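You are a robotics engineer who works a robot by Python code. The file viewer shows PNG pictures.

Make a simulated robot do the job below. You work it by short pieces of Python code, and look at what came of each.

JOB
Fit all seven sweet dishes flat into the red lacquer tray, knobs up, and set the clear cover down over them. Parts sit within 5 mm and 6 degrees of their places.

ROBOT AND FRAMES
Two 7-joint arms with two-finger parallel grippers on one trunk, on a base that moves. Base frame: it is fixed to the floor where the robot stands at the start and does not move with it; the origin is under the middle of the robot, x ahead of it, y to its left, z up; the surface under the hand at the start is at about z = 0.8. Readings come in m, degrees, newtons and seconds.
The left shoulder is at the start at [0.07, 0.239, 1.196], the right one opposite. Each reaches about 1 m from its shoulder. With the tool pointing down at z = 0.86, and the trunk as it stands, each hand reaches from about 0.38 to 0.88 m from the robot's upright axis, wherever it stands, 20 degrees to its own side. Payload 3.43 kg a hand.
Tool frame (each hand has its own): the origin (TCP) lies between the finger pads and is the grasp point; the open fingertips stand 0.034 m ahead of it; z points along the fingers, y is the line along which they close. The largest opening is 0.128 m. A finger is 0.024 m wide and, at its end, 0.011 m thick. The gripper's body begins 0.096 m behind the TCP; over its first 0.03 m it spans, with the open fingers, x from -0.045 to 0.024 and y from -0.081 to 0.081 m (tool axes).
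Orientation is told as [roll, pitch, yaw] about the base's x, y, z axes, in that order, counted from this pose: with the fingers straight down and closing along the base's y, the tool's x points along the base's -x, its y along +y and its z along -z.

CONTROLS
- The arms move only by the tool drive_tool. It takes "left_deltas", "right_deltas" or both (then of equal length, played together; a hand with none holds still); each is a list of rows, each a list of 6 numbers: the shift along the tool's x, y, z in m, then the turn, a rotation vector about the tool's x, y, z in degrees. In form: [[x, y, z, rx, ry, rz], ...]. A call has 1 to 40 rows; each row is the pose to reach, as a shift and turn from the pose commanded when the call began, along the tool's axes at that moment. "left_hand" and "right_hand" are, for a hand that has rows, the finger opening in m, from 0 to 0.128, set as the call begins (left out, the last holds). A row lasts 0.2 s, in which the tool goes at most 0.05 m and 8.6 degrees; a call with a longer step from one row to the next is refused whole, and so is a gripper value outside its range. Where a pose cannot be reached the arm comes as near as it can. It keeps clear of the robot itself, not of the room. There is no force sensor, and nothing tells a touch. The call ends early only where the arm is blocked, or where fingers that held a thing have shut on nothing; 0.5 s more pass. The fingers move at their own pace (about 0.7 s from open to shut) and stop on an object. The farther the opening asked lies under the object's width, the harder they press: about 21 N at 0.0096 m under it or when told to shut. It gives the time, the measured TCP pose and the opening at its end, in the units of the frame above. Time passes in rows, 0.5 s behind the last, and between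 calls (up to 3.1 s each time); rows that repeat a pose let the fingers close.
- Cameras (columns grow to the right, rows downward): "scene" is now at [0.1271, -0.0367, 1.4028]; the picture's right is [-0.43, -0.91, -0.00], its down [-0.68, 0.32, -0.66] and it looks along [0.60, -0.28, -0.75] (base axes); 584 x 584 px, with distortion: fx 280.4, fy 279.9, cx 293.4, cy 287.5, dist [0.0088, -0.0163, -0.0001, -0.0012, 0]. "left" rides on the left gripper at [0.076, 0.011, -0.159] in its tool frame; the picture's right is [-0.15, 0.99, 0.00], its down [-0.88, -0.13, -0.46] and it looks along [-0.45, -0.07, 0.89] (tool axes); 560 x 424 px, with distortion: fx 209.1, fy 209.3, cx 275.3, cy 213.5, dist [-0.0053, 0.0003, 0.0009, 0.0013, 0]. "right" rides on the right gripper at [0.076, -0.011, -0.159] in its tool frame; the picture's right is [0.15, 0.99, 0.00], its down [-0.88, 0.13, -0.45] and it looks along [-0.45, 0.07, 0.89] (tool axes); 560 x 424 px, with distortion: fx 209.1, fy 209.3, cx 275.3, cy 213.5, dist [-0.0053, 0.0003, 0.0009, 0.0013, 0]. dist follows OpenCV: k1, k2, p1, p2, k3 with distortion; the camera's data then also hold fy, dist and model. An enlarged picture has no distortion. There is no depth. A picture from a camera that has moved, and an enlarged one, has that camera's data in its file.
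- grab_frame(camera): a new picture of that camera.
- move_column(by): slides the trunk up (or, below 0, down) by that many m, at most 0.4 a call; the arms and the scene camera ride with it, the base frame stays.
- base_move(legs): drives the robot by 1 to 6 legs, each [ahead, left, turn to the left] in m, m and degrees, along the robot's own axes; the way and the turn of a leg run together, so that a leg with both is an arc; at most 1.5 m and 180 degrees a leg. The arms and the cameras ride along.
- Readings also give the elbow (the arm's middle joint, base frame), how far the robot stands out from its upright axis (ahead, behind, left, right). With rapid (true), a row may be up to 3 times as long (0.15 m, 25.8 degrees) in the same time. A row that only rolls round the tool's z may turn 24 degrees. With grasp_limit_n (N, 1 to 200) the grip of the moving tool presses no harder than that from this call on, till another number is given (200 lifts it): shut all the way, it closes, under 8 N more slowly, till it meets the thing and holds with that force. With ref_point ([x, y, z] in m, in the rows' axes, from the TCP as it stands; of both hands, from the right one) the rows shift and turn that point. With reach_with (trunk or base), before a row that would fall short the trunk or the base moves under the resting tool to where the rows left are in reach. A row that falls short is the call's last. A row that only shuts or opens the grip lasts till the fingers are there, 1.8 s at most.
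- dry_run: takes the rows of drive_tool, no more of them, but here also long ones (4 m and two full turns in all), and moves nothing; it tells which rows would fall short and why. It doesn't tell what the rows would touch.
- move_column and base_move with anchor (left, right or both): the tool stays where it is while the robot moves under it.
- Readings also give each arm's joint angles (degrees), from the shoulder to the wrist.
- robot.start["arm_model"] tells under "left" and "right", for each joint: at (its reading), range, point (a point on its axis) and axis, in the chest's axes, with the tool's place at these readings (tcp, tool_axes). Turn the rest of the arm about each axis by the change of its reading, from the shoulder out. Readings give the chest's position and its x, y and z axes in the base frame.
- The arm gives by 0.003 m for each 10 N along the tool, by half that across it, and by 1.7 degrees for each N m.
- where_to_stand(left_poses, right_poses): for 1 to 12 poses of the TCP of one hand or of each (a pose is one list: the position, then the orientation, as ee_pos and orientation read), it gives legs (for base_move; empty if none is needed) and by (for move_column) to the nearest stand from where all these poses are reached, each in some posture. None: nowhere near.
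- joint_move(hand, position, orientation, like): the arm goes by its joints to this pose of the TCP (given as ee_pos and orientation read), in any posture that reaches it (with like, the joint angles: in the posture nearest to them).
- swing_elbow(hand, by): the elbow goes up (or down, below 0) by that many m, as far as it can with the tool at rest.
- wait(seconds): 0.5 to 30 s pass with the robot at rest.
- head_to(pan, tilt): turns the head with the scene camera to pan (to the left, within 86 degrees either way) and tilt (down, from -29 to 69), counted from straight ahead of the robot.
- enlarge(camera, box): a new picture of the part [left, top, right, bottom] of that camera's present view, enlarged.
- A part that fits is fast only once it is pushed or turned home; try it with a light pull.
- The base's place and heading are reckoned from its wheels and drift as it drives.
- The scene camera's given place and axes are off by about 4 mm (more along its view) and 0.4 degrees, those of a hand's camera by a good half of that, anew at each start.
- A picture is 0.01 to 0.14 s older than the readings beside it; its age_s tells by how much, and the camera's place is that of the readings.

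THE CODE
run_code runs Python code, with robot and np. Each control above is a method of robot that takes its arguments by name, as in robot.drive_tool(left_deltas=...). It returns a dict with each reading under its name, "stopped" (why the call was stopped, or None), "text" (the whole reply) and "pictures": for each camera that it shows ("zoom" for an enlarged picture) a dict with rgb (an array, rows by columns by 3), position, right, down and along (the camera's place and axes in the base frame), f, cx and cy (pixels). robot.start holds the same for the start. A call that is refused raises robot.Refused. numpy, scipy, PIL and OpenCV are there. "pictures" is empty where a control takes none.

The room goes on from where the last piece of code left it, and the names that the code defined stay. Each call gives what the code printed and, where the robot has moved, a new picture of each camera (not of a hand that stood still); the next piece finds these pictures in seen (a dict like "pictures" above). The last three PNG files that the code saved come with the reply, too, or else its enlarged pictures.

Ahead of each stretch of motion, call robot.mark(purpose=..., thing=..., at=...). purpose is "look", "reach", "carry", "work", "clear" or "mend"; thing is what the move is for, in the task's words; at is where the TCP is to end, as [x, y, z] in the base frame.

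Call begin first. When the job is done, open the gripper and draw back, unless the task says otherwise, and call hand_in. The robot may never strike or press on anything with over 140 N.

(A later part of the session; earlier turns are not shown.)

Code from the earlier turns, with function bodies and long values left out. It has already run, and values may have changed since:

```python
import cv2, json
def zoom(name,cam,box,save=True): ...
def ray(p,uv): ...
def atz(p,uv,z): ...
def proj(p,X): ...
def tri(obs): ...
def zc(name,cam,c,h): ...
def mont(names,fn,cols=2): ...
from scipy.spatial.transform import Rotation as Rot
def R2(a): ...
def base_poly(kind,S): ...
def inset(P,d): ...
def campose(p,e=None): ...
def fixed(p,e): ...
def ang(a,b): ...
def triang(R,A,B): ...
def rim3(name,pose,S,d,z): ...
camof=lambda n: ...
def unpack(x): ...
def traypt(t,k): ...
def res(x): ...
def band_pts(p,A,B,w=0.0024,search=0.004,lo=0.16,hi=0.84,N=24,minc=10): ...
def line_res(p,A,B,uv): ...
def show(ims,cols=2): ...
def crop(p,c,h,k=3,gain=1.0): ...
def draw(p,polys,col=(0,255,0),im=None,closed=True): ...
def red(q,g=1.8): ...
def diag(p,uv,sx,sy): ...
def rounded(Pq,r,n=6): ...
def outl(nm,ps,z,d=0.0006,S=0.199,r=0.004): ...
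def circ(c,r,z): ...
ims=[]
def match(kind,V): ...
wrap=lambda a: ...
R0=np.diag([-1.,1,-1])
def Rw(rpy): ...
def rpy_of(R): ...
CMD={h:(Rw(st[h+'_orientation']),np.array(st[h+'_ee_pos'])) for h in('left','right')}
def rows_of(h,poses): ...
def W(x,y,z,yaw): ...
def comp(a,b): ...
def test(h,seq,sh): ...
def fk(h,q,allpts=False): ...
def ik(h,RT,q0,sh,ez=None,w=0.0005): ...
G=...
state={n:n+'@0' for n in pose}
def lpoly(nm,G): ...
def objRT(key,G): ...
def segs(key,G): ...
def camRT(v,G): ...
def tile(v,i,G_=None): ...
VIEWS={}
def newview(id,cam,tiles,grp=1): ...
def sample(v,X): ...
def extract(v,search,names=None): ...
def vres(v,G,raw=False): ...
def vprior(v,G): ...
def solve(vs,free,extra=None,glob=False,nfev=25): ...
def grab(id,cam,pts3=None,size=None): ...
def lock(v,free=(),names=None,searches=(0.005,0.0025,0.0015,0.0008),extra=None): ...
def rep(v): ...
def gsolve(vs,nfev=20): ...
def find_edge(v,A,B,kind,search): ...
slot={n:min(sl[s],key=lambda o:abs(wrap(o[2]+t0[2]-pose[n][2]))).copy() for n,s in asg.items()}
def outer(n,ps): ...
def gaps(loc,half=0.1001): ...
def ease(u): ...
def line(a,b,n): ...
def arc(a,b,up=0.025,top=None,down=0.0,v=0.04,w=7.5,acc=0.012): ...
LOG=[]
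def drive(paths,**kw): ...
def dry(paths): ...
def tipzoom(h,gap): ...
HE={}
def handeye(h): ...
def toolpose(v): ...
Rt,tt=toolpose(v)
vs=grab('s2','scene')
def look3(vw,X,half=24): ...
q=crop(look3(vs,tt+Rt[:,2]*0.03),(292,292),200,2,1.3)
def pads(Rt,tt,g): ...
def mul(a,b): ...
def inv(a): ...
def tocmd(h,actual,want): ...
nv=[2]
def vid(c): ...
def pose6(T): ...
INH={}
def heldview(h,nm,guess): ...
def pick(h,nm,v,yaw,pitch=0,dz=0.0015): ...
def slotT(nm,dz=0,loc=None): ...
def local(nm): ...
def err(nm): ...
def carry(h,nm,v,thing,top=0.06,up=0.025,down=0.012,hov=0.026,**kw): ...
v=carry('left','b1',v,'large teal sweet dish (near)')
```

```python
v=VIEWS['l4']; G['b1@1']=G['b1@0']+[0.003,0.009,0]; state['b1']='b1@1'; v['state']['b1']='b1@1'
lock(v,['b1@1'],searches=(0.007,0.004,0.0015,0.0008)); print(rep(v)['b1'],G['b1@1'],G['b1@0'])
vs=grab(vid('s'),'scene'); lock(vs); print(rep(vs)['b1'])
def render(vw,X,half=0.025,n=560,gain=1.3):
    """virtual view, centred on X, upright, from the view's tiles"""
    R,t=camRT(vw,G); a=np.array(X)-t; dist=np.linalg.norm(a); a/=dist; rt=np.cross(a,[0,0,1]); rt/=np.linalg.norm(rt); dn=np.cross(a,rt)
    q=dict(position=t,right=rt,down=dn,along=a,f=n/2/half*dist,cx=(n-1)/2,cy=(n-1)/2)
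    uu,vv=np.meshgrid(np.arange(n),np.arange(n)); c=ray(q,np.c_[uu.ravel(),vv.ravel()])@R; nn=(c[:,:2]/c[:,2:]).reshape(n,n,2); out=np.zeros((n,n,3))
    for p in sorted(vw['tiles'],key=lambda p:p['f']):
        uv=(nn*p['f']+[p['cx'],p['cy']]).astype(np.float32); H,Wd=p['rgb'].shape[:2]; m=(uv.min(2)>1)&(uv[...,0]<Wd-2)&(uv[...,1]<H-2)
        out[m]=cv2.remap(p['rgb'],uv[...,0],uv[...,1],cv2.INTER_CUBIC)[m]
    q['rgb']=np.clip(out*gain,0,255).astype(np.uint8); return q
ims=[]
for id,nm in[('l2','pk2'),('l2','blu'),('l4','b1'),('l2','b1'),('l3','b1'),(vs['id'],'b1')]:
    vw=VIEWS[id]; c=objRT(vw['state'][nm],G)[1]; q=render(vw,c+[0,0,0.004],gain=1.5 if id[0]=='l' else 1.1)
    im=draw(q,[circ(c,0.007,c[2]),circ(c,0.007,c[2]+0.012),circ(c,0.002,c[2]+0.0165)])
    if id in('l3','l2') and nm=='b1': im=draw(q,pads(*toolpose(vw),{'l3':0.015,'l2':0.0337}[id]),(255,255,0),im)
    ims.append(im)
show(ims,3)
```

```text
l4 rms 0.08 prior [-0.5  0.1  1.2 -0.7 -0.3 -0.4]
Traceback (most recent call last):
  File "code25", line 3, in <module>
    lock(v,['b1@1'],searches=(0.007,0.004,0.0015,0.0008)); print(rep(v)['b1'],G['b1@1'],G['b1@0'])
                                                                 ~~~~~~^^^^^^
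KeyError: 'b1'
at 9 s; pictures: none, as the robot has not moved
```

```python
X=atz(fixed(v['full'],G['l4']),[(214,220),(124,165),(266,145)],G['zrim'][0]); print(X,np.linalg.norm(np.roll(X,-1,0)-X,axis=1))
a=triang(*X); G['b1@1']=np.r_[X[0,:2]+R2(a)@[0.038,0.038],a]
lock(v,['b1@1'],searches=(0.005,0.003,0.0015,0.0008)); print(rep(v)['b1'],G['b1@1'],G['b1@0'])
vs=grab(vid('s'),'scene'); lock(vs); print(rep(vs)['b1'])
def render(vw,X,half=0.025,n=560,gain=1.3):
    """virtual view, centred on X, upright, from the view's tiles"""
    R,t=camRT(vw,G); a=np.array(X)-t; dist=np.linalg.norm(a); a/=dist; rt=np.cross(a,[0,0,1]); rt/=np.linalg.norm(rt); dn=np.cross(a,rt)
    q=dict(position=t,right=rt,down=dn,along=a,f=n/2/half*dist,cx=(n-1)/2,cy=(n-1)/2)
    uu,vv=np.meshgrid(np.arange(n),np.arange(n)); c=ray(q,np.c_[uu.ravel(),vv.ravel()])@R; nn=(c[:,:2]/c[:,2:]).reshape(n,n,2); out=np.zeros((n,n,3))
    for p in sorted(vw['tiles'],key=lambda p:p['f']):
        uv=(nn*p['f']+[p['cx'],p['cy']]).astype(np.float32); H,Wd=p['rgb'].shape[:2]; m=(uv.min(2)>1)&(uv[...,0]<Wd-2)&(uv[...,1]<H-2)
        out[m]=cv2.remap(p['rgb'],uv[...,0].copy(),uv[...,1].copy(),cv2.INTER_CUBIC)[m]
    q['rgb']=np.clip(out*gain,0,255).astype(np.uint8); return q
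ims=[]
for id,nm in[('l2','pk2'),('l2','blu'),('l4','b1'),('l2','b1'),('l3','b1'),(vs['id'],'b1')]:
    vw=VIEWS[id]; c=objRT(vw['state'][nm],G)[1]; q=render(vw,c+[0,0,0.004],gain=1.5 if id[0]=='l' else 1.1)
    im=draw(q,[circ(c,0.007,c[2]),circ(c,0.007,c[2]+0.012),circ(c,0.002,c[2]+0.0165)])
    if id in('l3','l2') and nm=='b1': im=draw(q,pads(*toolpose(vw),{'l3':0.015,'l2':0.0337}[id]),(255,255,0),im)
    ims.append(im)
show(ims,3)
```

```text
[[ 0.6524 -0.3255  0.8174]
 [ 0.5545 -0.4067  0.8174]
 [ 0.5708 -0.2303  0.8174]] [0.1273 0.1772 0.1254]
l4 rms 0.08 prior [-0.5  0.1  1.2 -0.7 -0.3 -0.4]
Traceback (most recent call last):
  File "code26", line 4, in <module>
    lock(v,['b1@1'],searches=(0.005,0.003,0.0015,0.0008)); print(rep(v)['b1'],G['b1@1'],G['b1@0'])
                                                                 ~~~~~~^^^^^^
KeyError: 'b1'
at 9 s; pictures: none, as the robot has not moved
```

```python
v=grab('l4','left')
lock(v,['b1@1'],searches=(0.005,0.003,0.0015,0.0008)); print(rep(v)['b1'],G['b1@1'],G['b1@0'])
vs=grab(vid('s'),'scene'); lock(vs); print(rep(vs)['b1'])
def render(vw,X,half=0.025,n=560,gain=1.3):
    """virtual view, centred on X, upright, from the view's tiles"""
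    R,t=camRT(vw,G); a=np.array(X)-t; dist=np.linalg.norm(a); a/=dist; rt=np.cross(a,[0,0,1]); rt/=np.linalg.norm(rt); dn=np.cross(a,rt)
    q=dict(position=t,right=rt,down=dn,along=a,f=n/2/half*dist,cx=(n-1)/2,cy=(n-1)/2)
    uu,vv=np.meshgrid(np.arange(n),np.arange(n)); c=ray(q,np.c_[uu.ravel(),vv.ravel()])@R; nn=(c[:,:2]/c[:,2:]).reshape(n,n,2); out=np.zeros((n,n,3))
    for p in sorted(vw['tiles'],key=lambda p:p['f']):
        uv=(nn*p['f']+[p['cx'],p['cy']]).astype(np.float32); H,Wd=p['rgb'].shape[:2]; m=(uv.min(2)>1)&(uv[...,0]<Wd-2)&(uv[...,1]<H-2)
        out[m]=cv2.remap(p['rgb'],uv[...,0].copy(),uv[...,1].copy(),cv2.INTER_CUBIC)[m]
    q['rgb']=np.clip(out*gain,0,255).astype(np.uint8); return q
ims=[]
for id,nm in[('l2','pk2'),('l2','blu'),('l4','b1'),('l2','b1'),('l3','b1'),(vs['id'],'b1')]:
    vw=VIEWS[id]; c=objRT(vw['state'][nm],G)[1]; q=render(vw,c+[0,0,0.004],gain=1.5 if id[0]=='l' else 1.1)
    im=draw(q,[circ(c,0.007,c[2]),circ(c,0.007,c[2]+0.012),circ(c,0.002,c[2]+0.0165)])
    if id in('l3','l2') and nm=='b1': im=draw(q,pads(*toolpose(vw),{'l3':0.015,'l2':0.0337}[id]),(255,255,0),im)
    ims.append(im)
show(ims,3)
```

```text
l4 rms 0.07 prior [-0.5  0.1  1.2 -0.7 -0.3 -0.4]
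['0(77):-0.02,0.02', '1(95):0.00,-0.00', '2(77):0.02,-0.03'] [  0.6004  -0.323  129.6693] [  0.5953  -0.3268 129.7768]
s5 rms 0.09 prior [-0.3  0.5 -0.1 -0.1  0.1 -0. ]
['0(76):0.05,0.07', '1(112):-0.07,-0.07', '2(77):-0.01,-0.08']
at 9 s; pictures: v011.png
```

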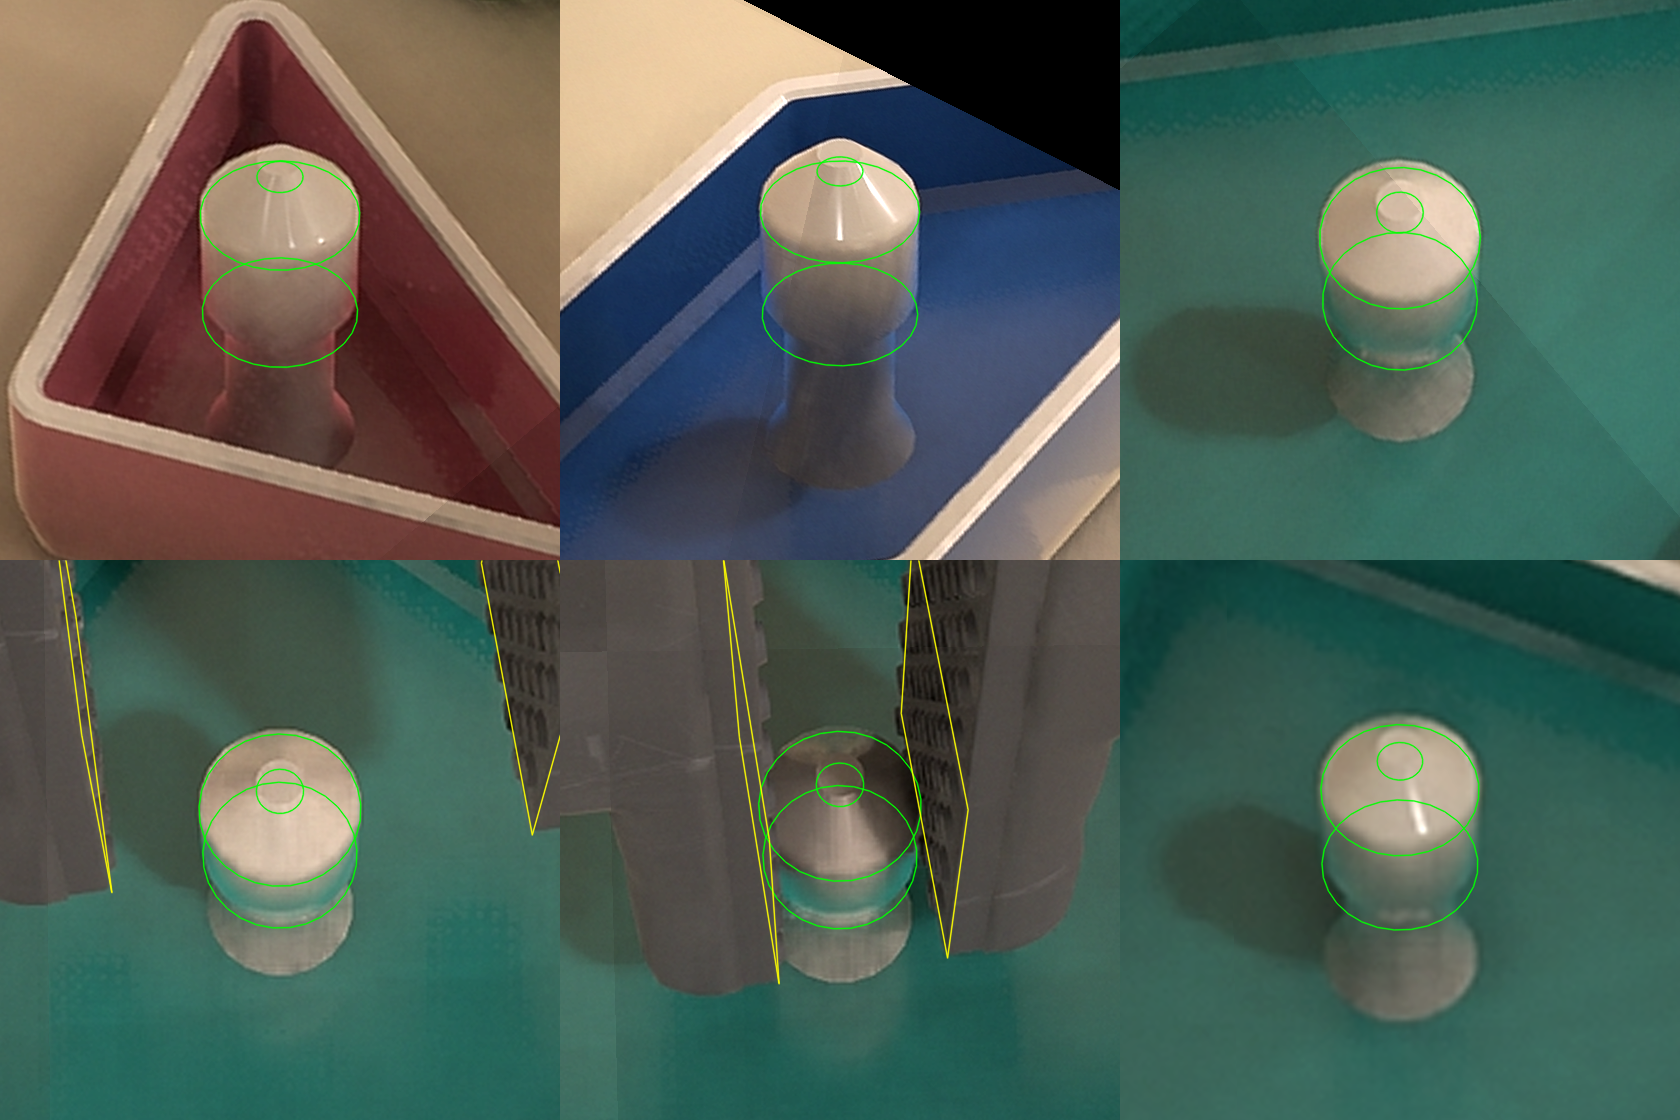

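```python
OFF={'left':np.array([0.0008,-0.0013,-0.0027]),'right':np.array([0,0,-0.0027])}
act=toolpose(v); CMD['left']=(Rw([0,0.15,-4.54]),act[1]-OFF['left'])
def drive(paths,**kw):
    a={h+'_deltas':rows_of(h,p) for h,p in paths.items()}
    r=robot.drive_tool(**a,**kw)
    for h,p in paths.items():
        CMD[h]=p[-1]
        if r['stopped']: CMD[h]=(Rw(r[h+'_orientation']),np.array(r[h+'_ee_pos']))
        print(h,'n',len(p),'cmd',CMD[h][1],rpy_of(CMD[h][0]).round(2),'read',r[h+'_ee_pos'],r[h+'_orientation'],'gap',r[h+'_finger_gap'],'q',r[h+'_joint angles'])
    print('stopped:',r['stopped'],'t',r['clock'],'chest',r['chest position'])
    LOG.append(r)
    if r['stopped']: raise RuntimeError(r['text'])
    return r
robot.mark(purpose='mend',thing='large teal sweet dish (near): grip anew, deeper',at=[*map(float,G['b1@1'][:2]),0.845])
b=(Rw([0,0.15,-5]),np.r_[G['b1@1'][:2],G['zrim'][0]+0.034+0.024]-OFF['left'])
r=drive({'left':arc(CMD['left'],b,up=0,top=0.905,down=0.004,acc=0.008)},left_hand=0.032)
def lookat(h,nm):
    v=grab(vid(h),h); lock(v); d=rep(v); print(d.get(nm),{k:len(x) for k,x in d.items()})
    T=toolpose(v); print('tip-knob mm',((T[1]+T[0][:,2]*0.034-objRT(state[nm],G)[1])*1000).round(1),rpy_of(T[0]).round(2),'act-cmd',((T[1]-CMD[h][1])*1000).round(1)); return v
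v=lookat('left','b1')
show([render(v,objRT(state['b1'],G)[1],0.04)['rgb']],1)
```

```text
left n 8 cmd [ 0.5996 -0.3217  0.8781] [ 0.    0.15 -5.  ] read [0.5996, -0.32, 0.8799] [0.2, -0.1, -5.0] gap 0.0321 q [81.7, -10.7, -93.1, 87.6, -98.4, 88.2, -86.5]
stopped: None t 11.3 chest [0.1385, -0.1128, 1.1957]
l6 rms 0.03 prior [ 0.4  0.4  1.6 -0.   0.4  0.2]
['0(59):-0.01,-0.02', '1(110):0.05,-0.02', '2(58):0.02,-0.01'] {'yel': 2, 'b1': 3, 'pk2': 3, 'blu': 3, 'grn': 4, 'tray': 5}
tip-knob mm [ 0.9  1.6 25.7] [ 0.28 -0.03 -5.01] act-cmd [ 1.6  0.1 -1. ]
at 11 s; pictures: scene, left, v012.png
```

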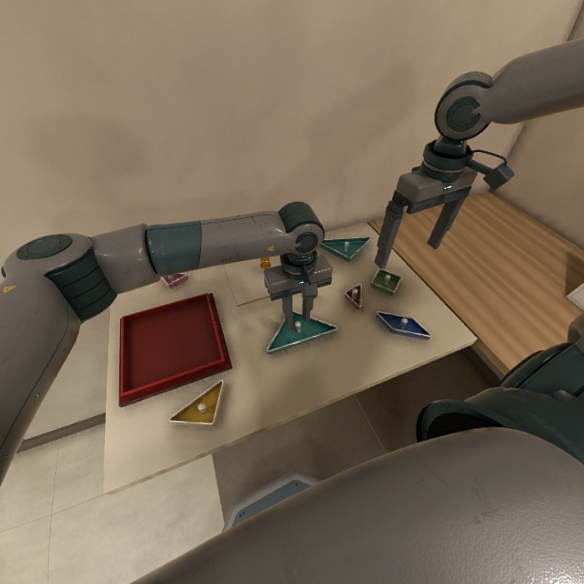

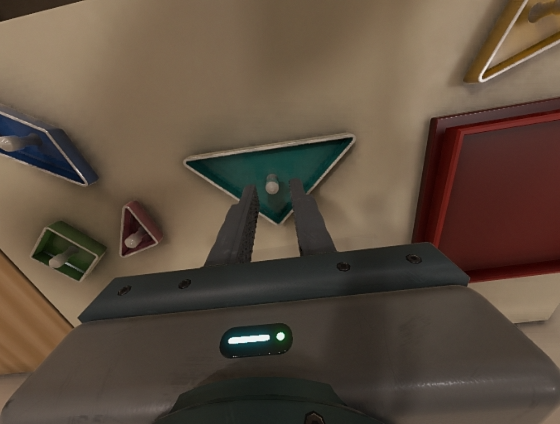

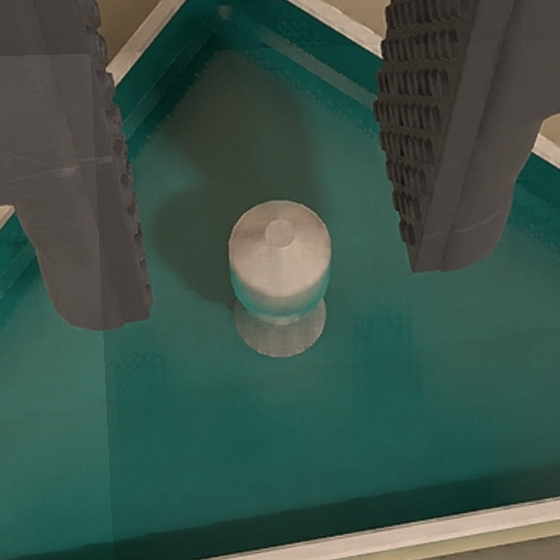

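```python
def pick(h,nm,v,yaw,pitch=0,dz=0.0015,n=4):
    act=toolpose(v); R=Rw([0,pitch,yaw]); tip=np.r_[G[state[nm]][:2],G['zrim'][0]+dz]
    want=(R,tip-R[:,2]*0.034); print('corr mm',((want[1]-act[1])*1000).round(1))
    assert np.linalg.norm((want[1]-act[1])[:2])<0.008
    r=drive({h:line(CMD[h],tocmd(h,act,want),n)})
    r=drive({h:[CMD[h]]*2},**{h+'_hand':0.0})
    return heldview(h,nm,objRT(state[nm],G))
v=pick('left','b1',v,-5,dz=-0.009)
vs=grab(vid('s'),'scene'); lock(vs)
show([render(v,objRT(state['b1'],G)[1],0.03)['rgb'],look3(vs,objRT(state['b1'],G)[1])['rgb']],2)
```

```text
corr mm [ -0.8  -1.4 -34.7]
left n 4 cmd [ 0.5986 -0.3233  0.8435] [-0.28  0.18 -4.99] read [0.5989, -0.3232, 0.8444] [-0.3, 0.0, -5.0] gap 0.0321 q [78.8, -10.9, -95.5, 86.2, -100.8, 85.6, -87.1]
stopped: None t 12.5 chest [0.1385, -0.1129, 1.1957]
left n 2 cmd [ 0.5986 -0.3233  0.8435] [-0.28  0.18 -4.99] read [0.599, -0.3236, 0.8441] [-0.2, 0.1, -5.0] gap 0.013 q [78.8, -11.0, -95.5, 86.0, -100.8, 85.6, -87.1]
stopped: None t 13.3 chest [0.1385, -0.1128, 1.1956]
l7 rms 0.05 prior [-0.  -0.1  1.1 -0.2  0.3  0.2]
{'yel': 2, 'b1': ['0(54):-0.00,0.00', '1(106):0.00,-0.00', '2(51):-0.00,0.00'], 'pk2': 3, 'blu': 2, 'grn': 4, 'tray': ['0(89):0.02,0.04', '1(48):0.02,0.05', '3(23):0.02,0.05', '15(50):-0.20,-0.19']}
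b1 pose [  0.6002  -0.3246 129.5483   0.8175   0.009   -0.0556] tool [ 0.599  -0.3246  0.8409] [-0.12  0.23 -5.  ] in hand mm [-1.28  0.16 23.46] [134.55   0.13  -0.28]
at 13 s; pictures: scene, left, v013.png
```

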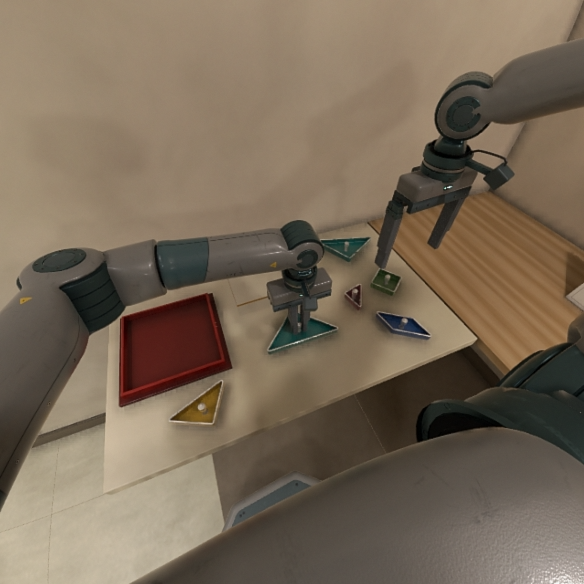

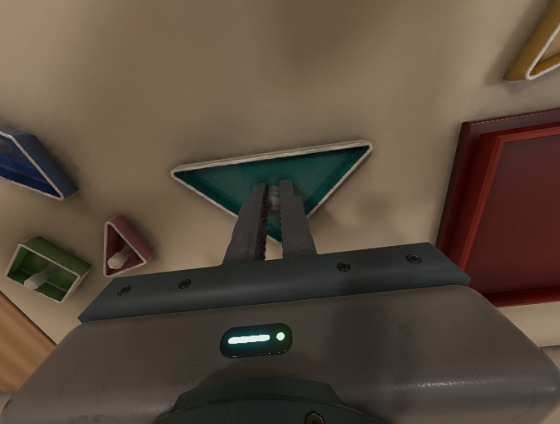

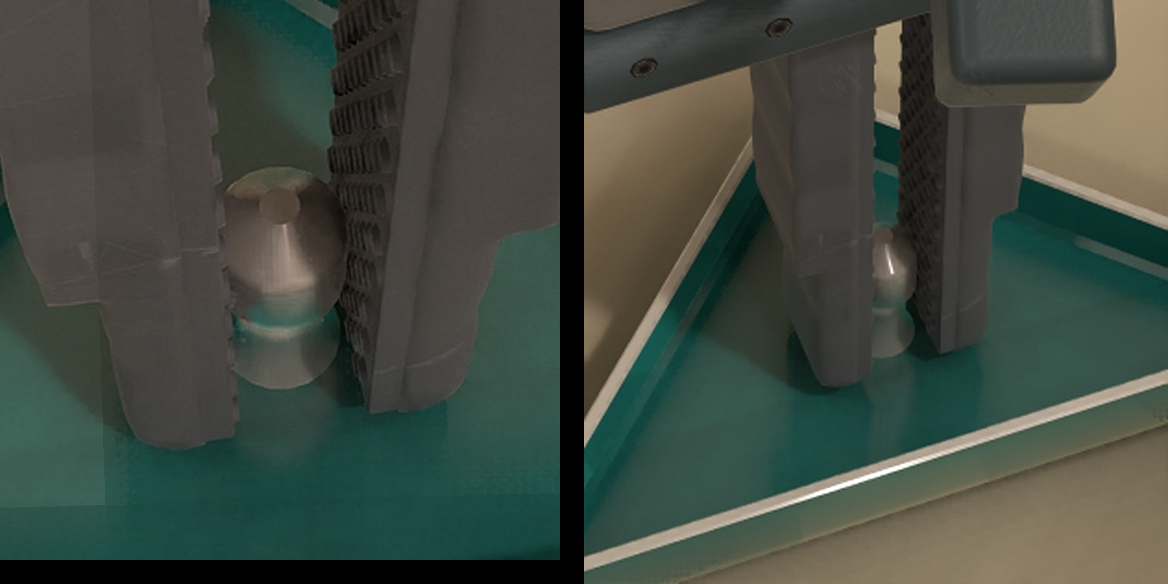

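```python
robot.mark(purpose='carry',thing='large teal sweet dish (near)',at=[0.641,-0.031,0.853])
T0=objRT(state['b1'],G)
r=drive({'left':line(CMD['left'],(CMD['left'][0],CMD['left'][1]+[0,0,0.009]),3)})
v=heldview('left','b1',(T0[0],T0[1]+[0,0,0.007])); print(((toolpose(v)[1]-CMD['left'][1])*1000).round(1))
vs=grab(vid('s'),'scene'); lock(vs)
show([render(v,objRT(state['b1'],G)[1],0.03)['rgb'],look3(vs,objRT(state['b1'],G)[1],45)['rgb']],2)
```

```text
left n 3 cmd [ 0.5986 -0.3233  0.8525] [-0.28  0.18 -4.99] read [0.5977, -0.3235, 0.8533] [-0.2, 0.1, -5.0] gap 0.013 q [79.6, -10.9, -94.9, 86.5, -100.1, 86.2, -87.0]
stopped: None t 14.4 chest [0.1386, -0.1129, 1.1956]
l9 rms 0.04 prior [-0.3  0.5 -0.2 -1.   0.  -0.7]
{'yel': 2, 'b1': ['0(53):0.00,0.00', '1(108):0.00,0.00', '2(48):0.00,0.00'], 'pk2': 3, 'blu': 2, 'grn': 4, 'tray': ['0(89):0.02,0.06', '1(55):0.02,0.04', '3(30):0.00,0.00', '12(17):-0.12,-0.10', '15(57):-0.10,-0.10']}
b1 pose [  0.6007  -0.3238 129.5405   0.8264  -0.0105  -0.0284] tool [ 0.5996 -0.3238  0.8498] [-0.12  0.25 -5.  ] in hand mm [-1.26  0.17 23.4 ] [134.54   0.11  -0.28]
[ 0.9 -0.6 -2.6]
at 14 s; pictures: scene, left, v014.png
```

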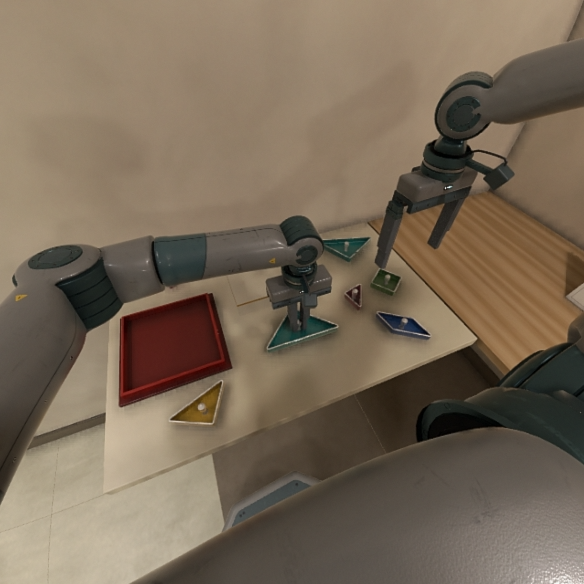

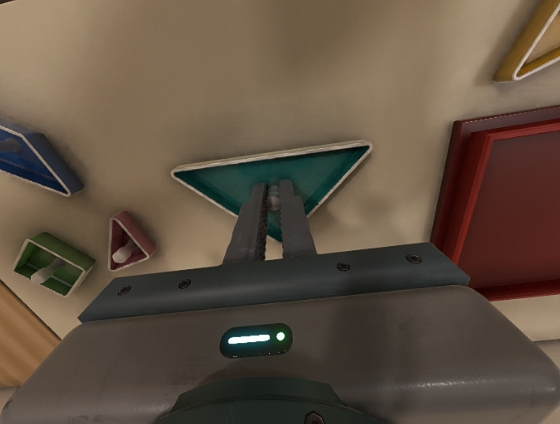

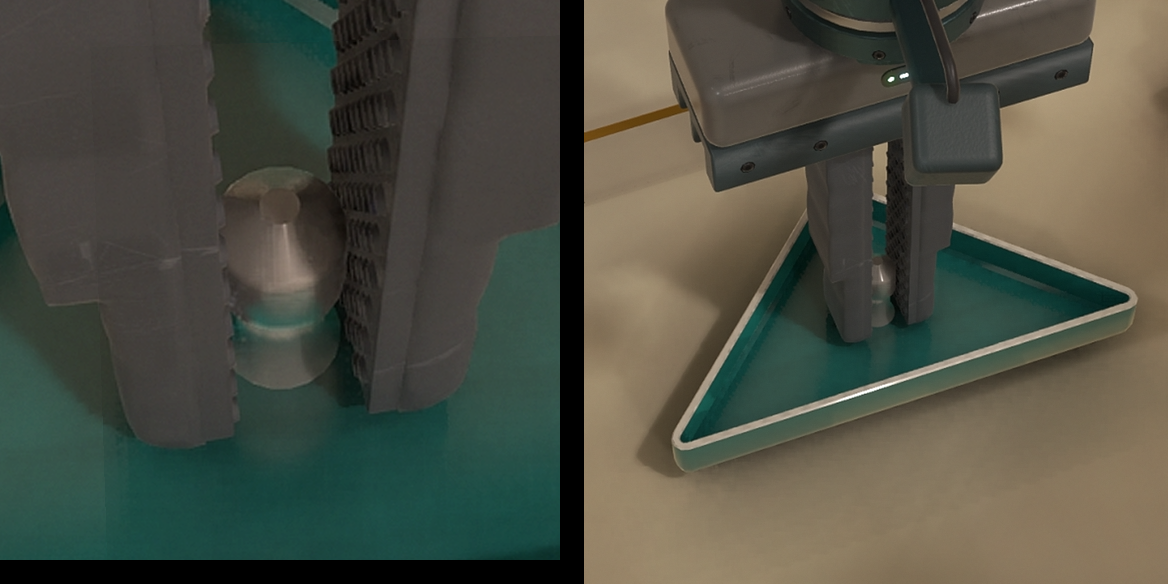

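```python
v=carry('left','b1',v,'large teal sweet dish (near)',top=0.045,up=0.015,down=0.008,v=0.032,acc=0.007)
show([render(v,objRT(state['b1'],G)[1],0.12,800)['rgb']],1)
```

```text
Traceback (most recent call last):
  File "code31", line 2, in <module>
    v=carry('left','b1',v,'large teal sweet dish (near)',top=0.045,up=0.015,down=0.008,v=0.032,acc=0.007)
TypeError: carry() got multiple values for argument 'v'
at 14 s; pictures: none, as the robot has not moved
```

```python
def carry(h,nm,vw,thing,top=0.06,up=0.025,down=0.01,hov=0.026,sp=0.032,acc=0.007,w=7.0):
    act=toolpose(vw); want=mul(slotT(nm,hov),inv(INH[nm]))
    b=(want[0]@act[0].T@CMD[h][0],want[1]+CMD[h][1]-act[1])
    pth=arc(CMD[h],b,up=up,top=CMD[h][1][2]+top,down=down,v=sp,acc=acc,w=w); d=dry({h:pth}); assert d=='every row is in reach',d
    robot.mark(purpose='carry',thing=thing,at=[float(x) for x in b[1]-[0,0,hov]])
    r=drive({h:pth})
    vw=heldview(h,nm,slotT(nm,hov)); print('err',err(nm),'act-cmd',((toolpose(vw)[1]-CMD[h][1])*1000).round(1)); return vw
v=carry('left','b1',v,'large teal sweet dish (near)',top=0.045,up=0.015,down=0.008)
show([render(v,objRT(state['b1'],G)[1],0.12,800)['rgb']],1)
```

```text
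left n 16 cmd [ 0.6401 -0.0311  0.8793] [-0.27  0.21 -3.41] read [0.6405, -0.031, 0.8802] [0.1, 0.1, -3.5] gap 0.013 q [82.4, 28.4, -93.2, 115.8, -99.1, 86.7, -95.7]
stopped: None t 17.9 chest [0.138, -0.111, 1.1945]
l11 rms 0.09 prior [-0.5  0.   1.7  0.2 -0.2 -0.5]
{'yel': 3, 'b1': ['0(52):-0.00,0.00', '1(111):0.00,-0.00', '2(52):-0.00,0.00'], 'tray': ['0(81):-0.02,-0.07', '2(87):-0.05,-0.03', '3(128):0.02,-0.00', '4(50):0.16,0.09', '6(95):0.09,0.09', '8(109):-0.08,-0.18', '10(110):-0.16,-0.14']}
b1 pose [  0.6425  -0.0329 131.0376   0.8538   0.0095   0.0757] tool [ 0.6414 -0.0331  0.8771] [ 0.03  0.23 -3.48] in hand mm [-1.23  0.24 23.33] [134.52  -0.03  -0.15]
err [ 0.45 -1.28 -0.09] act-cmd [ 1.3 -2.  -2.2]
at 18 s; pictures: scene, left, v015.png
```

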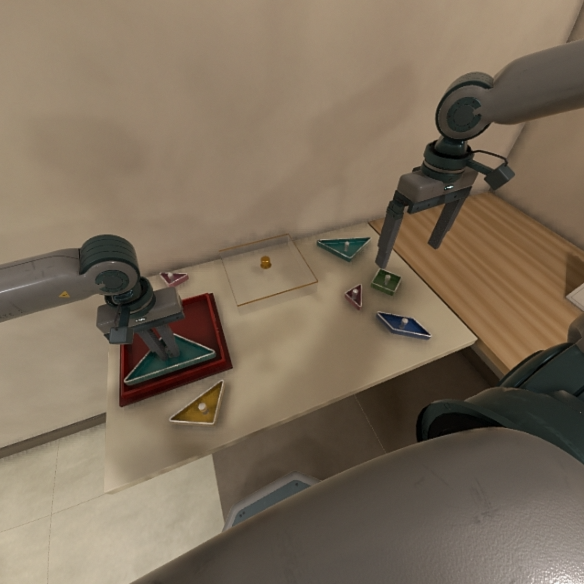

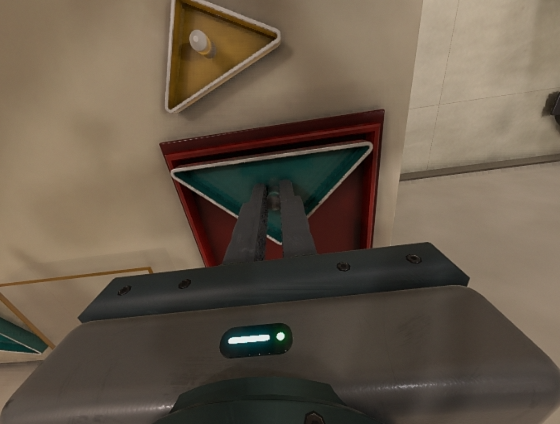

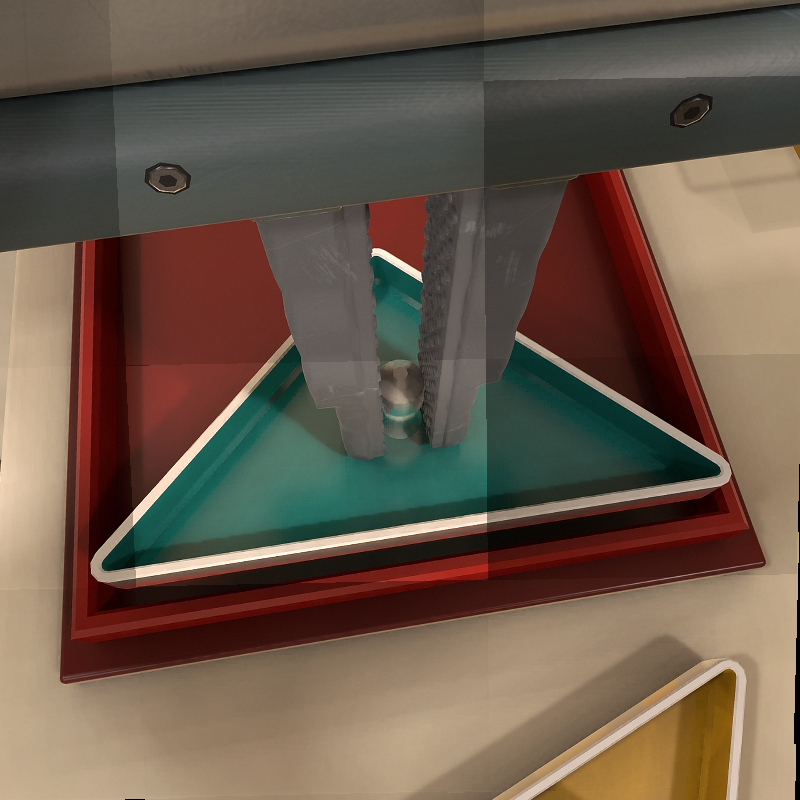

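```python
def lower(h,nm,vw,dz=0.0,n=6,gain=1.0,tilt=False):
    T=objRT(state[nm],G); Wt=slotT(nm,dz); act=toolpose(vw)
    dR=Wt[0]@T[0].T if tilt else Rot.from_euler('z',wrap(pose6(Wt)[2]-pose6(T)[2]),degrees=True).as_matrix()
    d=Wt[1]+dR@(act[1]-T[1])-act[1]; d[:2]*=gain; rv=Rot.from_matrix(dR).as_rotvec(); pth=[]
    for k in range(1,n+1):
        u=min(1,k/min(2,n)); pth.append((Rot.from_rotvec(rv*u).as_matrix()@CMD[h][0],CMD[h][1]+d*[u,u,ease(k/n)]))
    r=drive({h:pth})
    vw=heldview(h,nm,Wt); print('err',err(nm),'dz %.2f'%((G[state[nm]][3]-slotT(nm)[1][2])*1000),'act-cmd',((toolpose(vw)[1]-CMD[h][1])*1000).round(1)); return vw
v=lower('left','b1',v)
show([render(v,objRT(state['b1'],G)[1],0.12,800)['rgb']],1)
```

```text
left n 6 cmd [ 0.6397 -0.0298  0.8527] [-0.27  0.21 -3.32] read [0.6404, -0.0295, 0.8529] [0.1, 0.1, -3.5] gap 0.013 q [80.2, 28.3, -94.6, 114.9, -101.8, 85.3, -96.1]
stopped: None t 19.5 chest [0.138, -0.111, 1.1945]
l12 rms 0.15 prior [-0.8 -0.2  1.1  0.1 -0.7 -0.1]
{'yel': 3, 'b1': ['0(52):0.00,0.00', '1(113):0.00,0.00', '2(52):0.00,0.00'], 'tray': ['0(77):-0.01,-0.02', '2(75):-0.01,-0.03', '3(14):0.06,-0.03', '4(14):0.31,0.20', '6(80):0.15,0.13', '8(97):-0.01,-0.02', '9(15):-0.36,-0.49', '10(96):-0.14,-0.16']}
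b1 pose [  0.6421  -0.0315 131.07     0.828    0.036   -0.0477] tool [ 0.6409 -0.0317  0.8514] [ 0.04  0.18 -3.45] in hand mm [-1.26  0.23 23.4 ] [134.53  -0.01  -0.22]
err [-0.03  0.09 -0.05] dz 0.75 act-cmd [ 1.2 -1.9 -1.3]
at 19 s; pictures: scene, left, v016.png
```

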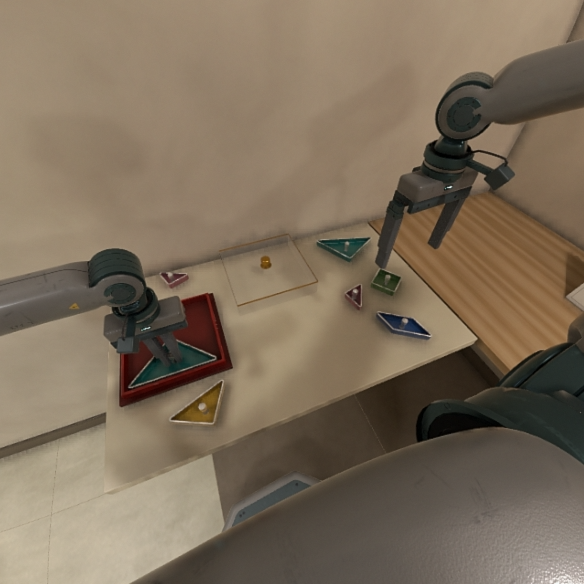

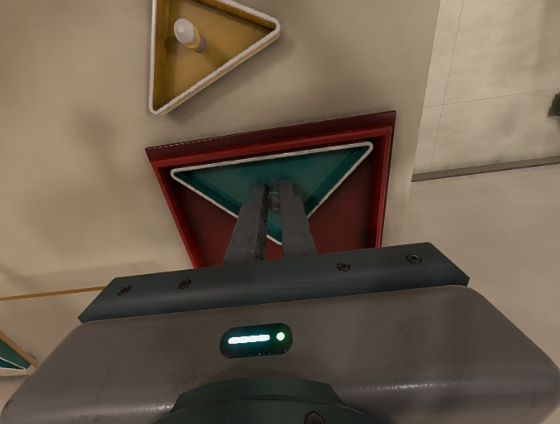

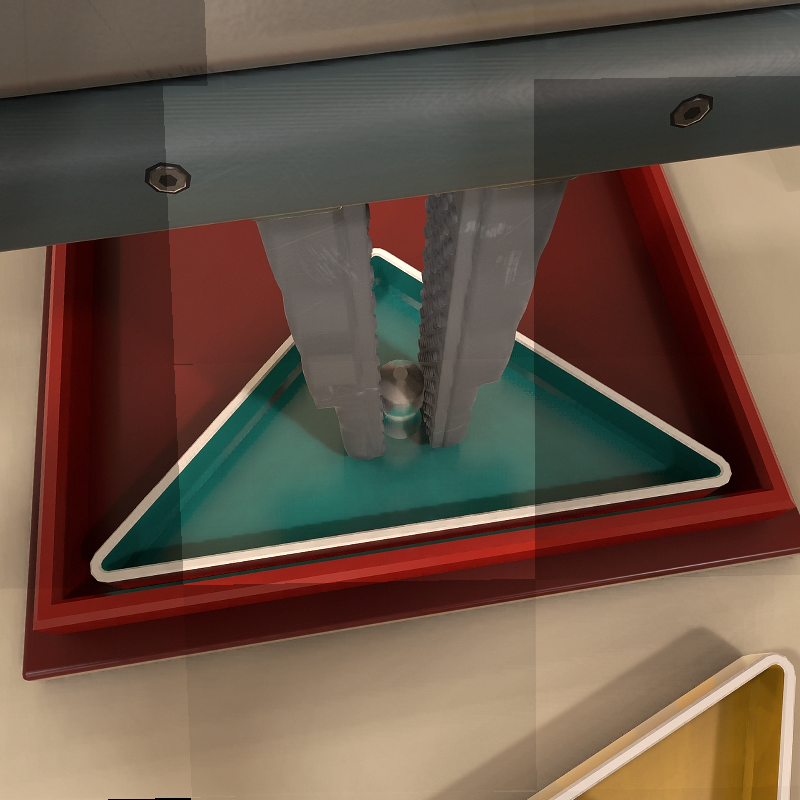

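```python
def release(h,nm,thing,gap=0.023):
    robot.mark(purpose='clear',thing=thing,at=[float(x) for x in CMD[h][1]+[0,0,0.035]])
    r=drive({h:[CMD[h]]},**{h+'_hand':gap}); assert r[h+'_finger_gap']>0.018
    G[nm+'@t']=G[state[nm]][:3].copy(); state[nm]=nm+'@t'
def hoverpose(h,nm,yaw,pitch=0,shift=(0,0),hov=0.025):
    p=G[state[nm]]; R=Rw([0,pitch,yaw]); tip=np.r_[p[:2]+R2(p[2])@shift,G['zrim'][0]+hov]
    return Rw([-0.2,pitch+0.1,yaw]),tip-R[:,2]*0.034-OFF[h]
def goto(h,nm,thing,yaw,pitch=0,shift=(0,0),up=0.034,top=0.05,down=0.006,other=None,**kw):
    b=hoverpose(h,nm,yaw,pitch,shift); pth=arc(CMD[h],b,up=up,top=CMD[h][1][2]+top,down=down,v=0.04,acc=0.009)
    d=dry({h:pth}); assert d=='every row is in reach',d
    robot.mark(purpose='reach',thing=thing,at=[float(x) for x in b[1]-[0,0,0.028]])
    drive({h:pth},**kw)
def lookat(h,nm,free=()):
    v=grab(vid(h),h); fr=[state[n] for n in free]; K0={k:G[k].copy() for k in fr}
    lock(v,fr,extra=(lambda H:np.concatenate([(H[k]-K0[k])/[.001,.001,1] for k in fr])) if fr else None); d=rep(v); print(d.get(nm),{k:len(x) for k,x in d.items()})
    if h!='scene':
        T=toolpose(v); print('tip-knob mm',((T[1]+T[0][:,2]*0.034-objRT(state[nm],G)[1])*1000).round(1),rpy_of(T[0]).round(2),'act-cmd',((T[1]-CMD[h][1])*1000).round(1))
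    for n in free:
        if n!='tray': print(n,'err',err(n))
    return v
OFF['left']=np.array([0.0011,-0.0015,-0.0023])
release('left','b1','large teal sweet dish (near)')
goto('left','yel','yellow sweet dish',G['yel@0'][2],shift=(-0.0025,0.0005))
v=lookat('left','yel'); vs=lookat('scene','b1',['b1'])
show([render(v,objRT(state['yel'],G)[1],0.06)['rgb'],render(vs,objRT('tray',G)[1],0.14,gain=1.1)['rgb']],2)
```

```text
left n 1 cmd [ 0.6397 -0.0298  0.8527] [-0.27  0.21 -3.32] read [0.6409, -0.0292, 0.8531] [0.1, 0.2, -3.5] gap 0.0233 q [80.2, 28.3, -94.5, 114.8, -101.7, 85.3, -96.3]
stopped: None t 20.0 chest [0.1378, -0.111, 1.1946]
left n 10 cmd [ 0.5044 -0.0632  0.8787] [ -0.2    0.1  -28.91] read [0.506, -0.0631, 0.879] [0.0, 0.0, -28.7] gap 0.0233 q [80.6, 22.0, -95.7, 135.2, -102.9, 89.8, -94.9]
stopped: None t 22.6 chest [0.1376, -0.1112, 1.1945]
l13 rms 0.12 prior [-0.1 -0.3  0.8 -0.6 -0.1  0.3]
['0(10):-0.02,0.01', '1(59):-0.03,0.00', '2(50):0.02,-0.03'] {'yel': 3, 'b1': 2, 'tray': 6}
tip-knob mm [-1.3  1.8 24.8] [  0.09   0.01 -28.55] act-cmd [ 1.7 -1.4 -2.5]
s14 rms 0.12 prior [-0.   0.2 -0.1 -0.   0.1 -0.1]
['1(9):0.13,0.16', '2(14):-0.09,0.60'] {'yel': 3, 'b1': 2, 'b2': 3, 'pk2': 3, 'pk1': 3, 'blu': 4, 'grn': 4, 'tray': 5}
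b1 err [-3.73 -1.81  2.46]
at 23 s; pictures: scene, left, v017.png
```

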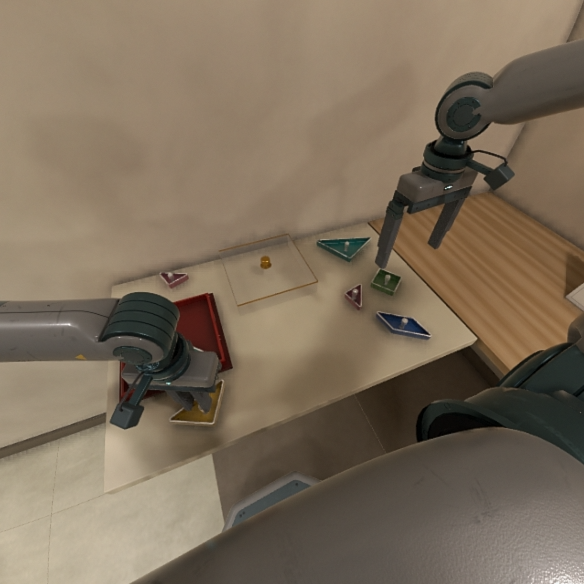

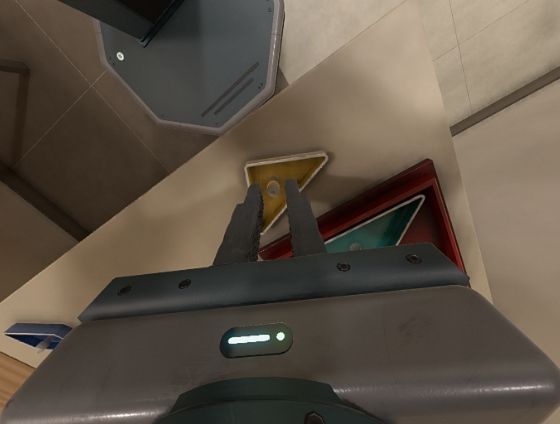

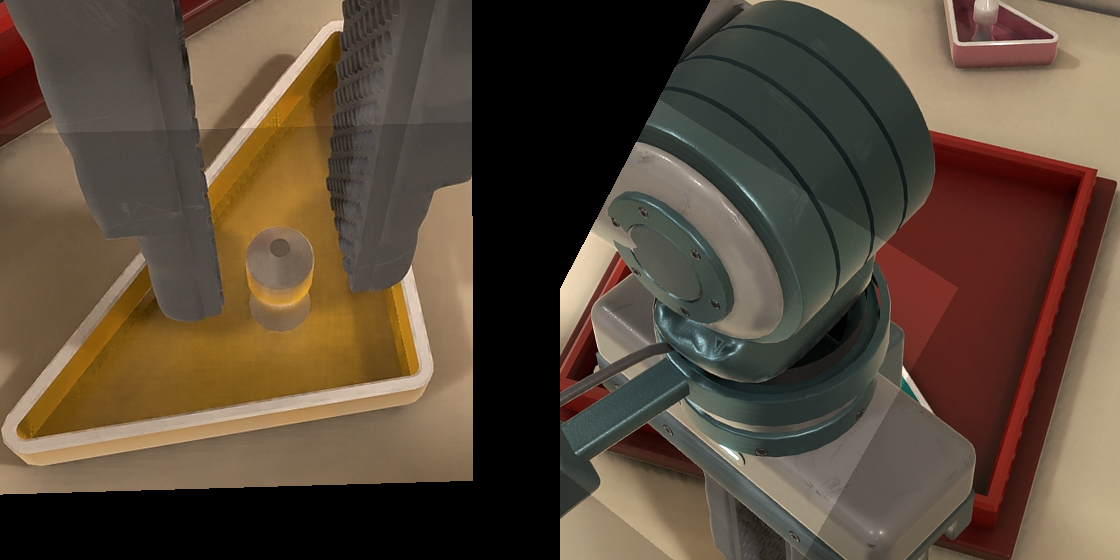

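```python
G['b1@t']=G['b1@hl12'][:3].copy(); del VIEWS['s14']; print(rep(v)['b1'])
def pick(h,nm,v,yaw,pitch=0,dz=0.0,n=4,shift=(0,0),close=True):
    act=toolpose(v); R=Rw([0,pitch,yaw]); p=G[state[nm]]; tip=np.r_[p[:2]+R2(p[2])@shift,G['zrim'][0]+dz]
    want=(R,tip-R[:,2]*0.034); print('corr mm',((want[1]-act[1])*1000).round(1))
    assert np.linalg.norm((want[1]-act[1])[:2])<0.008
    r=drive({h:line(CMD[h],tocmd(h,act,want),n)})
    if close: r=drive({h:[CMD[h]]*2},**{h+'_hand':0.0})
    return heldview(h,nm,objRT(state[nm],G))
v=pick('left','yel',v,G['yel@0'][2],dz=-0.005,shift=(-0.0025,0.0003),n=5)
show([render(v,objRT(state['yel'],G)[1],0.05)['rgb']],1)
```

```text
l13 rms 0.12 prior [-0.1 -0.3  0.8 -0.6 -0.1  0.3]
['0(41):0.04,0.04', '1(77):-0.20,-0.26']
corr mm [ -0.7  -0.3 -29.8]
left n 5 cmd [ 0.5035 -0.0636  0.8489] [ -0.29   0.09 -29.28] read [0.5037, -0.0625, 0.8498] [0.0, 0.1, -29.1] gap 0.0233 q [77.7, 21.9, -98.2, 133.9, -107.2, 88.9, -96.1]
stopped: None t 24.0 chest [0.1376, -0.1112, 1.1946]
left n 2 cmd [ 0.5035 -0.0636  0.8489] [ -0.29   0.09 -29.28] read [0.5038, -0.0629, 0.8494] [-0.2, 0.2, -29.1] gap 0.0129 q [77.6, 22.1, -98.1, 133.8, -107.1, 88.6, -96.4]
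stopped: None t 24.8 chest [0.1375, -0.1113, 1.1946]
l15 rms 0.11 prior [ 1.1 -0.1 -0.1 -0.1 -0.2  0.4]
{'yel': ['0(12):-0.03,0.03', '1(39):-0.00,0.00', '2(50):0.01,-0.01'], 'b1': 2, 'tray': ['2(104):-0.04,-0.07', '3(77):0.18,0.19', '6(90):0.14,0.09', '10(149):-0.16,-0.25', '15(20):0.04,0.02']}
yel pose [  0.5073  -0.0661 -30.0333   0.8187  -3.4706   2.1584] tool [ 0.5051 -0.0653  0.8459] [ -0.24   0.2  -29.03] in hand mm [-2.42  0.45 27.14] [-0.95 -3.84  0.  ]
at 25 s; pictures: scene, left, v018.png
```

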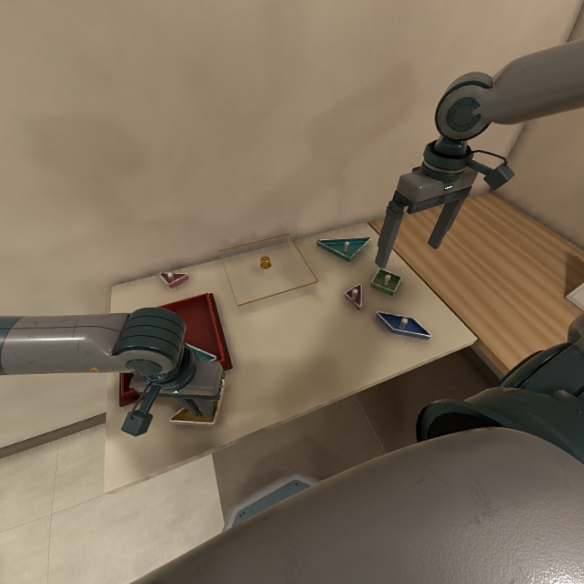

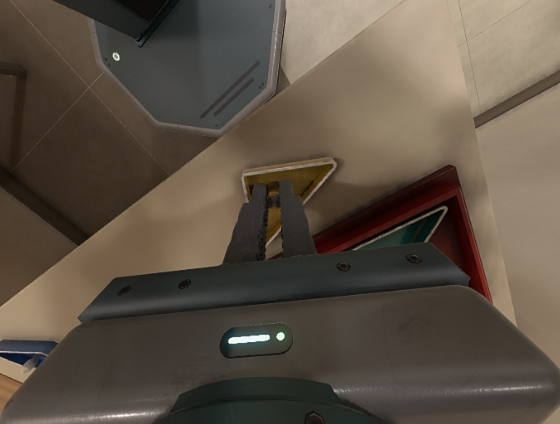

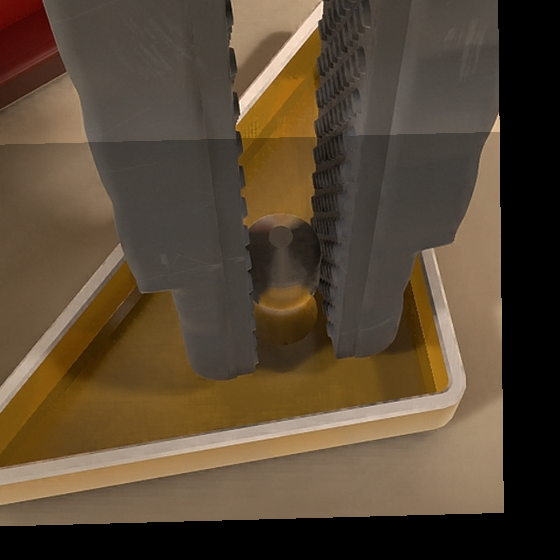

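```python
def heldview(h,nm,guess,table=False,loose=1.0):
    id=vid(h); key=nm+'@h'+id; G[key]=pose6(guess); g0=G[key].copy(); state[nm]=key
    v=grab(id,h)
    if table:
        g0[3:]=[G['zrim'][0],0,0]; G[key]=g0.copy(); ex=lambda H:(H[key]-g0)/[.005,.005,5,.0002,.15,.15]
    else:
        prev=INH[nm]
        def rel(H):
            R,t=camRT(v,H); Rm,tm=HE[h]; Rt=R@Rm.T; return (Rt,t-Rt@tm)
        G[key]=pose6(mul(rel(G),prev))
        def ex(H):
            I=mul(inv(rel(H)),objRT(key,H)); return np.r_[(I[1]-prev[1])/0.0002,Rot.from_matrix(I[0]@prev[0].T).as_rotvec(degrees=True)/[0.2,0.3,0.5]]/loose
    for se in(0.005,0.0025,0.0015,0.0008):
        extract(v,se); solve([v],[id,key],ex)
    T=objRT(key,G); tp=toolpose(v); INH[nm]=mul(inv(tp),T)
    d=rep(v); print({k:(x if k in(nm,'tray') or '@t' in state[k] else len(x)) for k,x in d.items()}); print('prior dev',ex(G).round(1))
    print(nm,'pose',G[key],'tool',tp[1],rpy_of(tp[0]).round(2),'in hand mm',(INH[nm][1]*1000).round(2),pose6(mul((R0,np.zeros(3)),INH[nm]))[[2,4,5]].round(2))
    return v
def pick(h,nm,v,yaw,pitch=0,dz=0.0,n=5,shift=(0,0),close=True):
    act=toolpose(v); R=Rw([0,pitch,yaw]); p=G[state[nm]]; tip=np.r_[p[:2]+R2(p[2])@shift,G['zrim'][0]+dz]
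    want=(R,tip-R[:,2]*0.034); print('corr mm',((want[1]-act[1])*1000).round(1))
    assert np.linalg.norm((want[1]-act[1])[:2])<0.008
    r=drive({h:line(CMD[h],tocmd(h,act,want),n)})
    if close: r=drive({h:[CMD[h]]*2},**{h+'_hand':0.0})
    return heldview(h,nm,objRT(state[nm],G),table=True)
G['plate']=np.array([0.0102])
v=heldview('left','yel',objRT('yel@0',G),table=True)
act=toolpose(v); want=mul(slotT('yel',0.026),inv(INH['yel'])); b=(want[0]@act[0].T@CMD['left'][0],want[1]+CMD['left'][1]-act[1])
pth=arc(CMD['left'],b,up=0.04,top=CMD['left'][1][2]+0.08,down=0.015,v=0.032,acc=0.007,w=7.0); print(dry({'left':pth}))
print(np.array([np.r_[p[1][:2],p[1][2]-CMD['left'][1][2],rpy_of(p[0])[2]] for p in pth]))
show([render(v,objRT(state['yel'],G)[1],0.05,200)['rgb']],1)
```

```text
l16 rms 0.10 prior [ 0.9 -0.1  0.1 -0.1 -0.5 -0. ]
{'yel': ['0(12):-0.13,0.24', '1(41):0.02,-0.00', '2(50):0.00,0.00'], 'b1': ['0(18):-0.11,-0.08', '1(60):-0.06,-0.02'], 'tray': ['2(104):-0.04,-0.01', '3(77):-0.02,0.05', '6(82):0.17,0.16', '10(150):-0.16,-0.17', '15(21):-0.09,-0.01']}
prior dev [-0.  -0.1  0.   0.1 -0.2 -0.1]
yel pose [  0.5074  -0.0667 -28.8938   0.8175  -0.0244  -0.0207] tool [ 0.505  -0.0653  0.8461] [ -0.23   0.17 -29.07] in hand mm [-2.85  0.   28.63] [ 0.17  0.21 -0.2 ]
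every row is in reach
[[  0.5035  -0.0636   0.0041 -29.2753]
 [  0.5035  -0.0636   0.015  -29.2753]
 [  0.5035  -0.0636   0.0326 -29.2753]
 [  0.5101  -0.0648   0.0533 -26.374 ]
 [  0.5255  -0.0676   0.0627 -19.573 ]
 [  0.5408  -0.0704   0.0682 -12.772 ]
 [  0.5562  -0.0733   0.072   -5.971 ]
 [  0.5716  -0.0761   0.0748   0.83  ]
 [  0.587   -0.0789   0.0769   7.631 ]
 [  0.6024  -0.0818   0.0784  14.432 ]
 [  0.6178  -0.0846   0.0794  21.233 ]
 [  0.6332  -0.0874   0.08    28.034 ]
 [  0.6486  -0.0903   0.0801  34.835 ]
 [  0.664   -0.0931   0.0798  41.636 ]
 [  0.6793  -0.0959   0.0791  48.437 ]
 [  0.6947  -0.0988   0.0778  55.238 ]
 [  0.7101  -0.1016   0.0759  62.039 ]
 [  0.7255  -0.1044   0.0732  68.84  ]
 [  0.7401  -0.1071   0.0694  75.267 ]
 [  0.7519  -0.1093   0.0647  80.5038]
 [  0.7611  -0.111    0.058   84.5503]
 [  0.7638  -0.1115   0.046   85.7423]
 [  0.7638  -0.1115   0.0384  85.7423]
 [  0.7638  -0.1115   0.0362  85.7423]]
at 25 s; pictures: scene, v019.png
```

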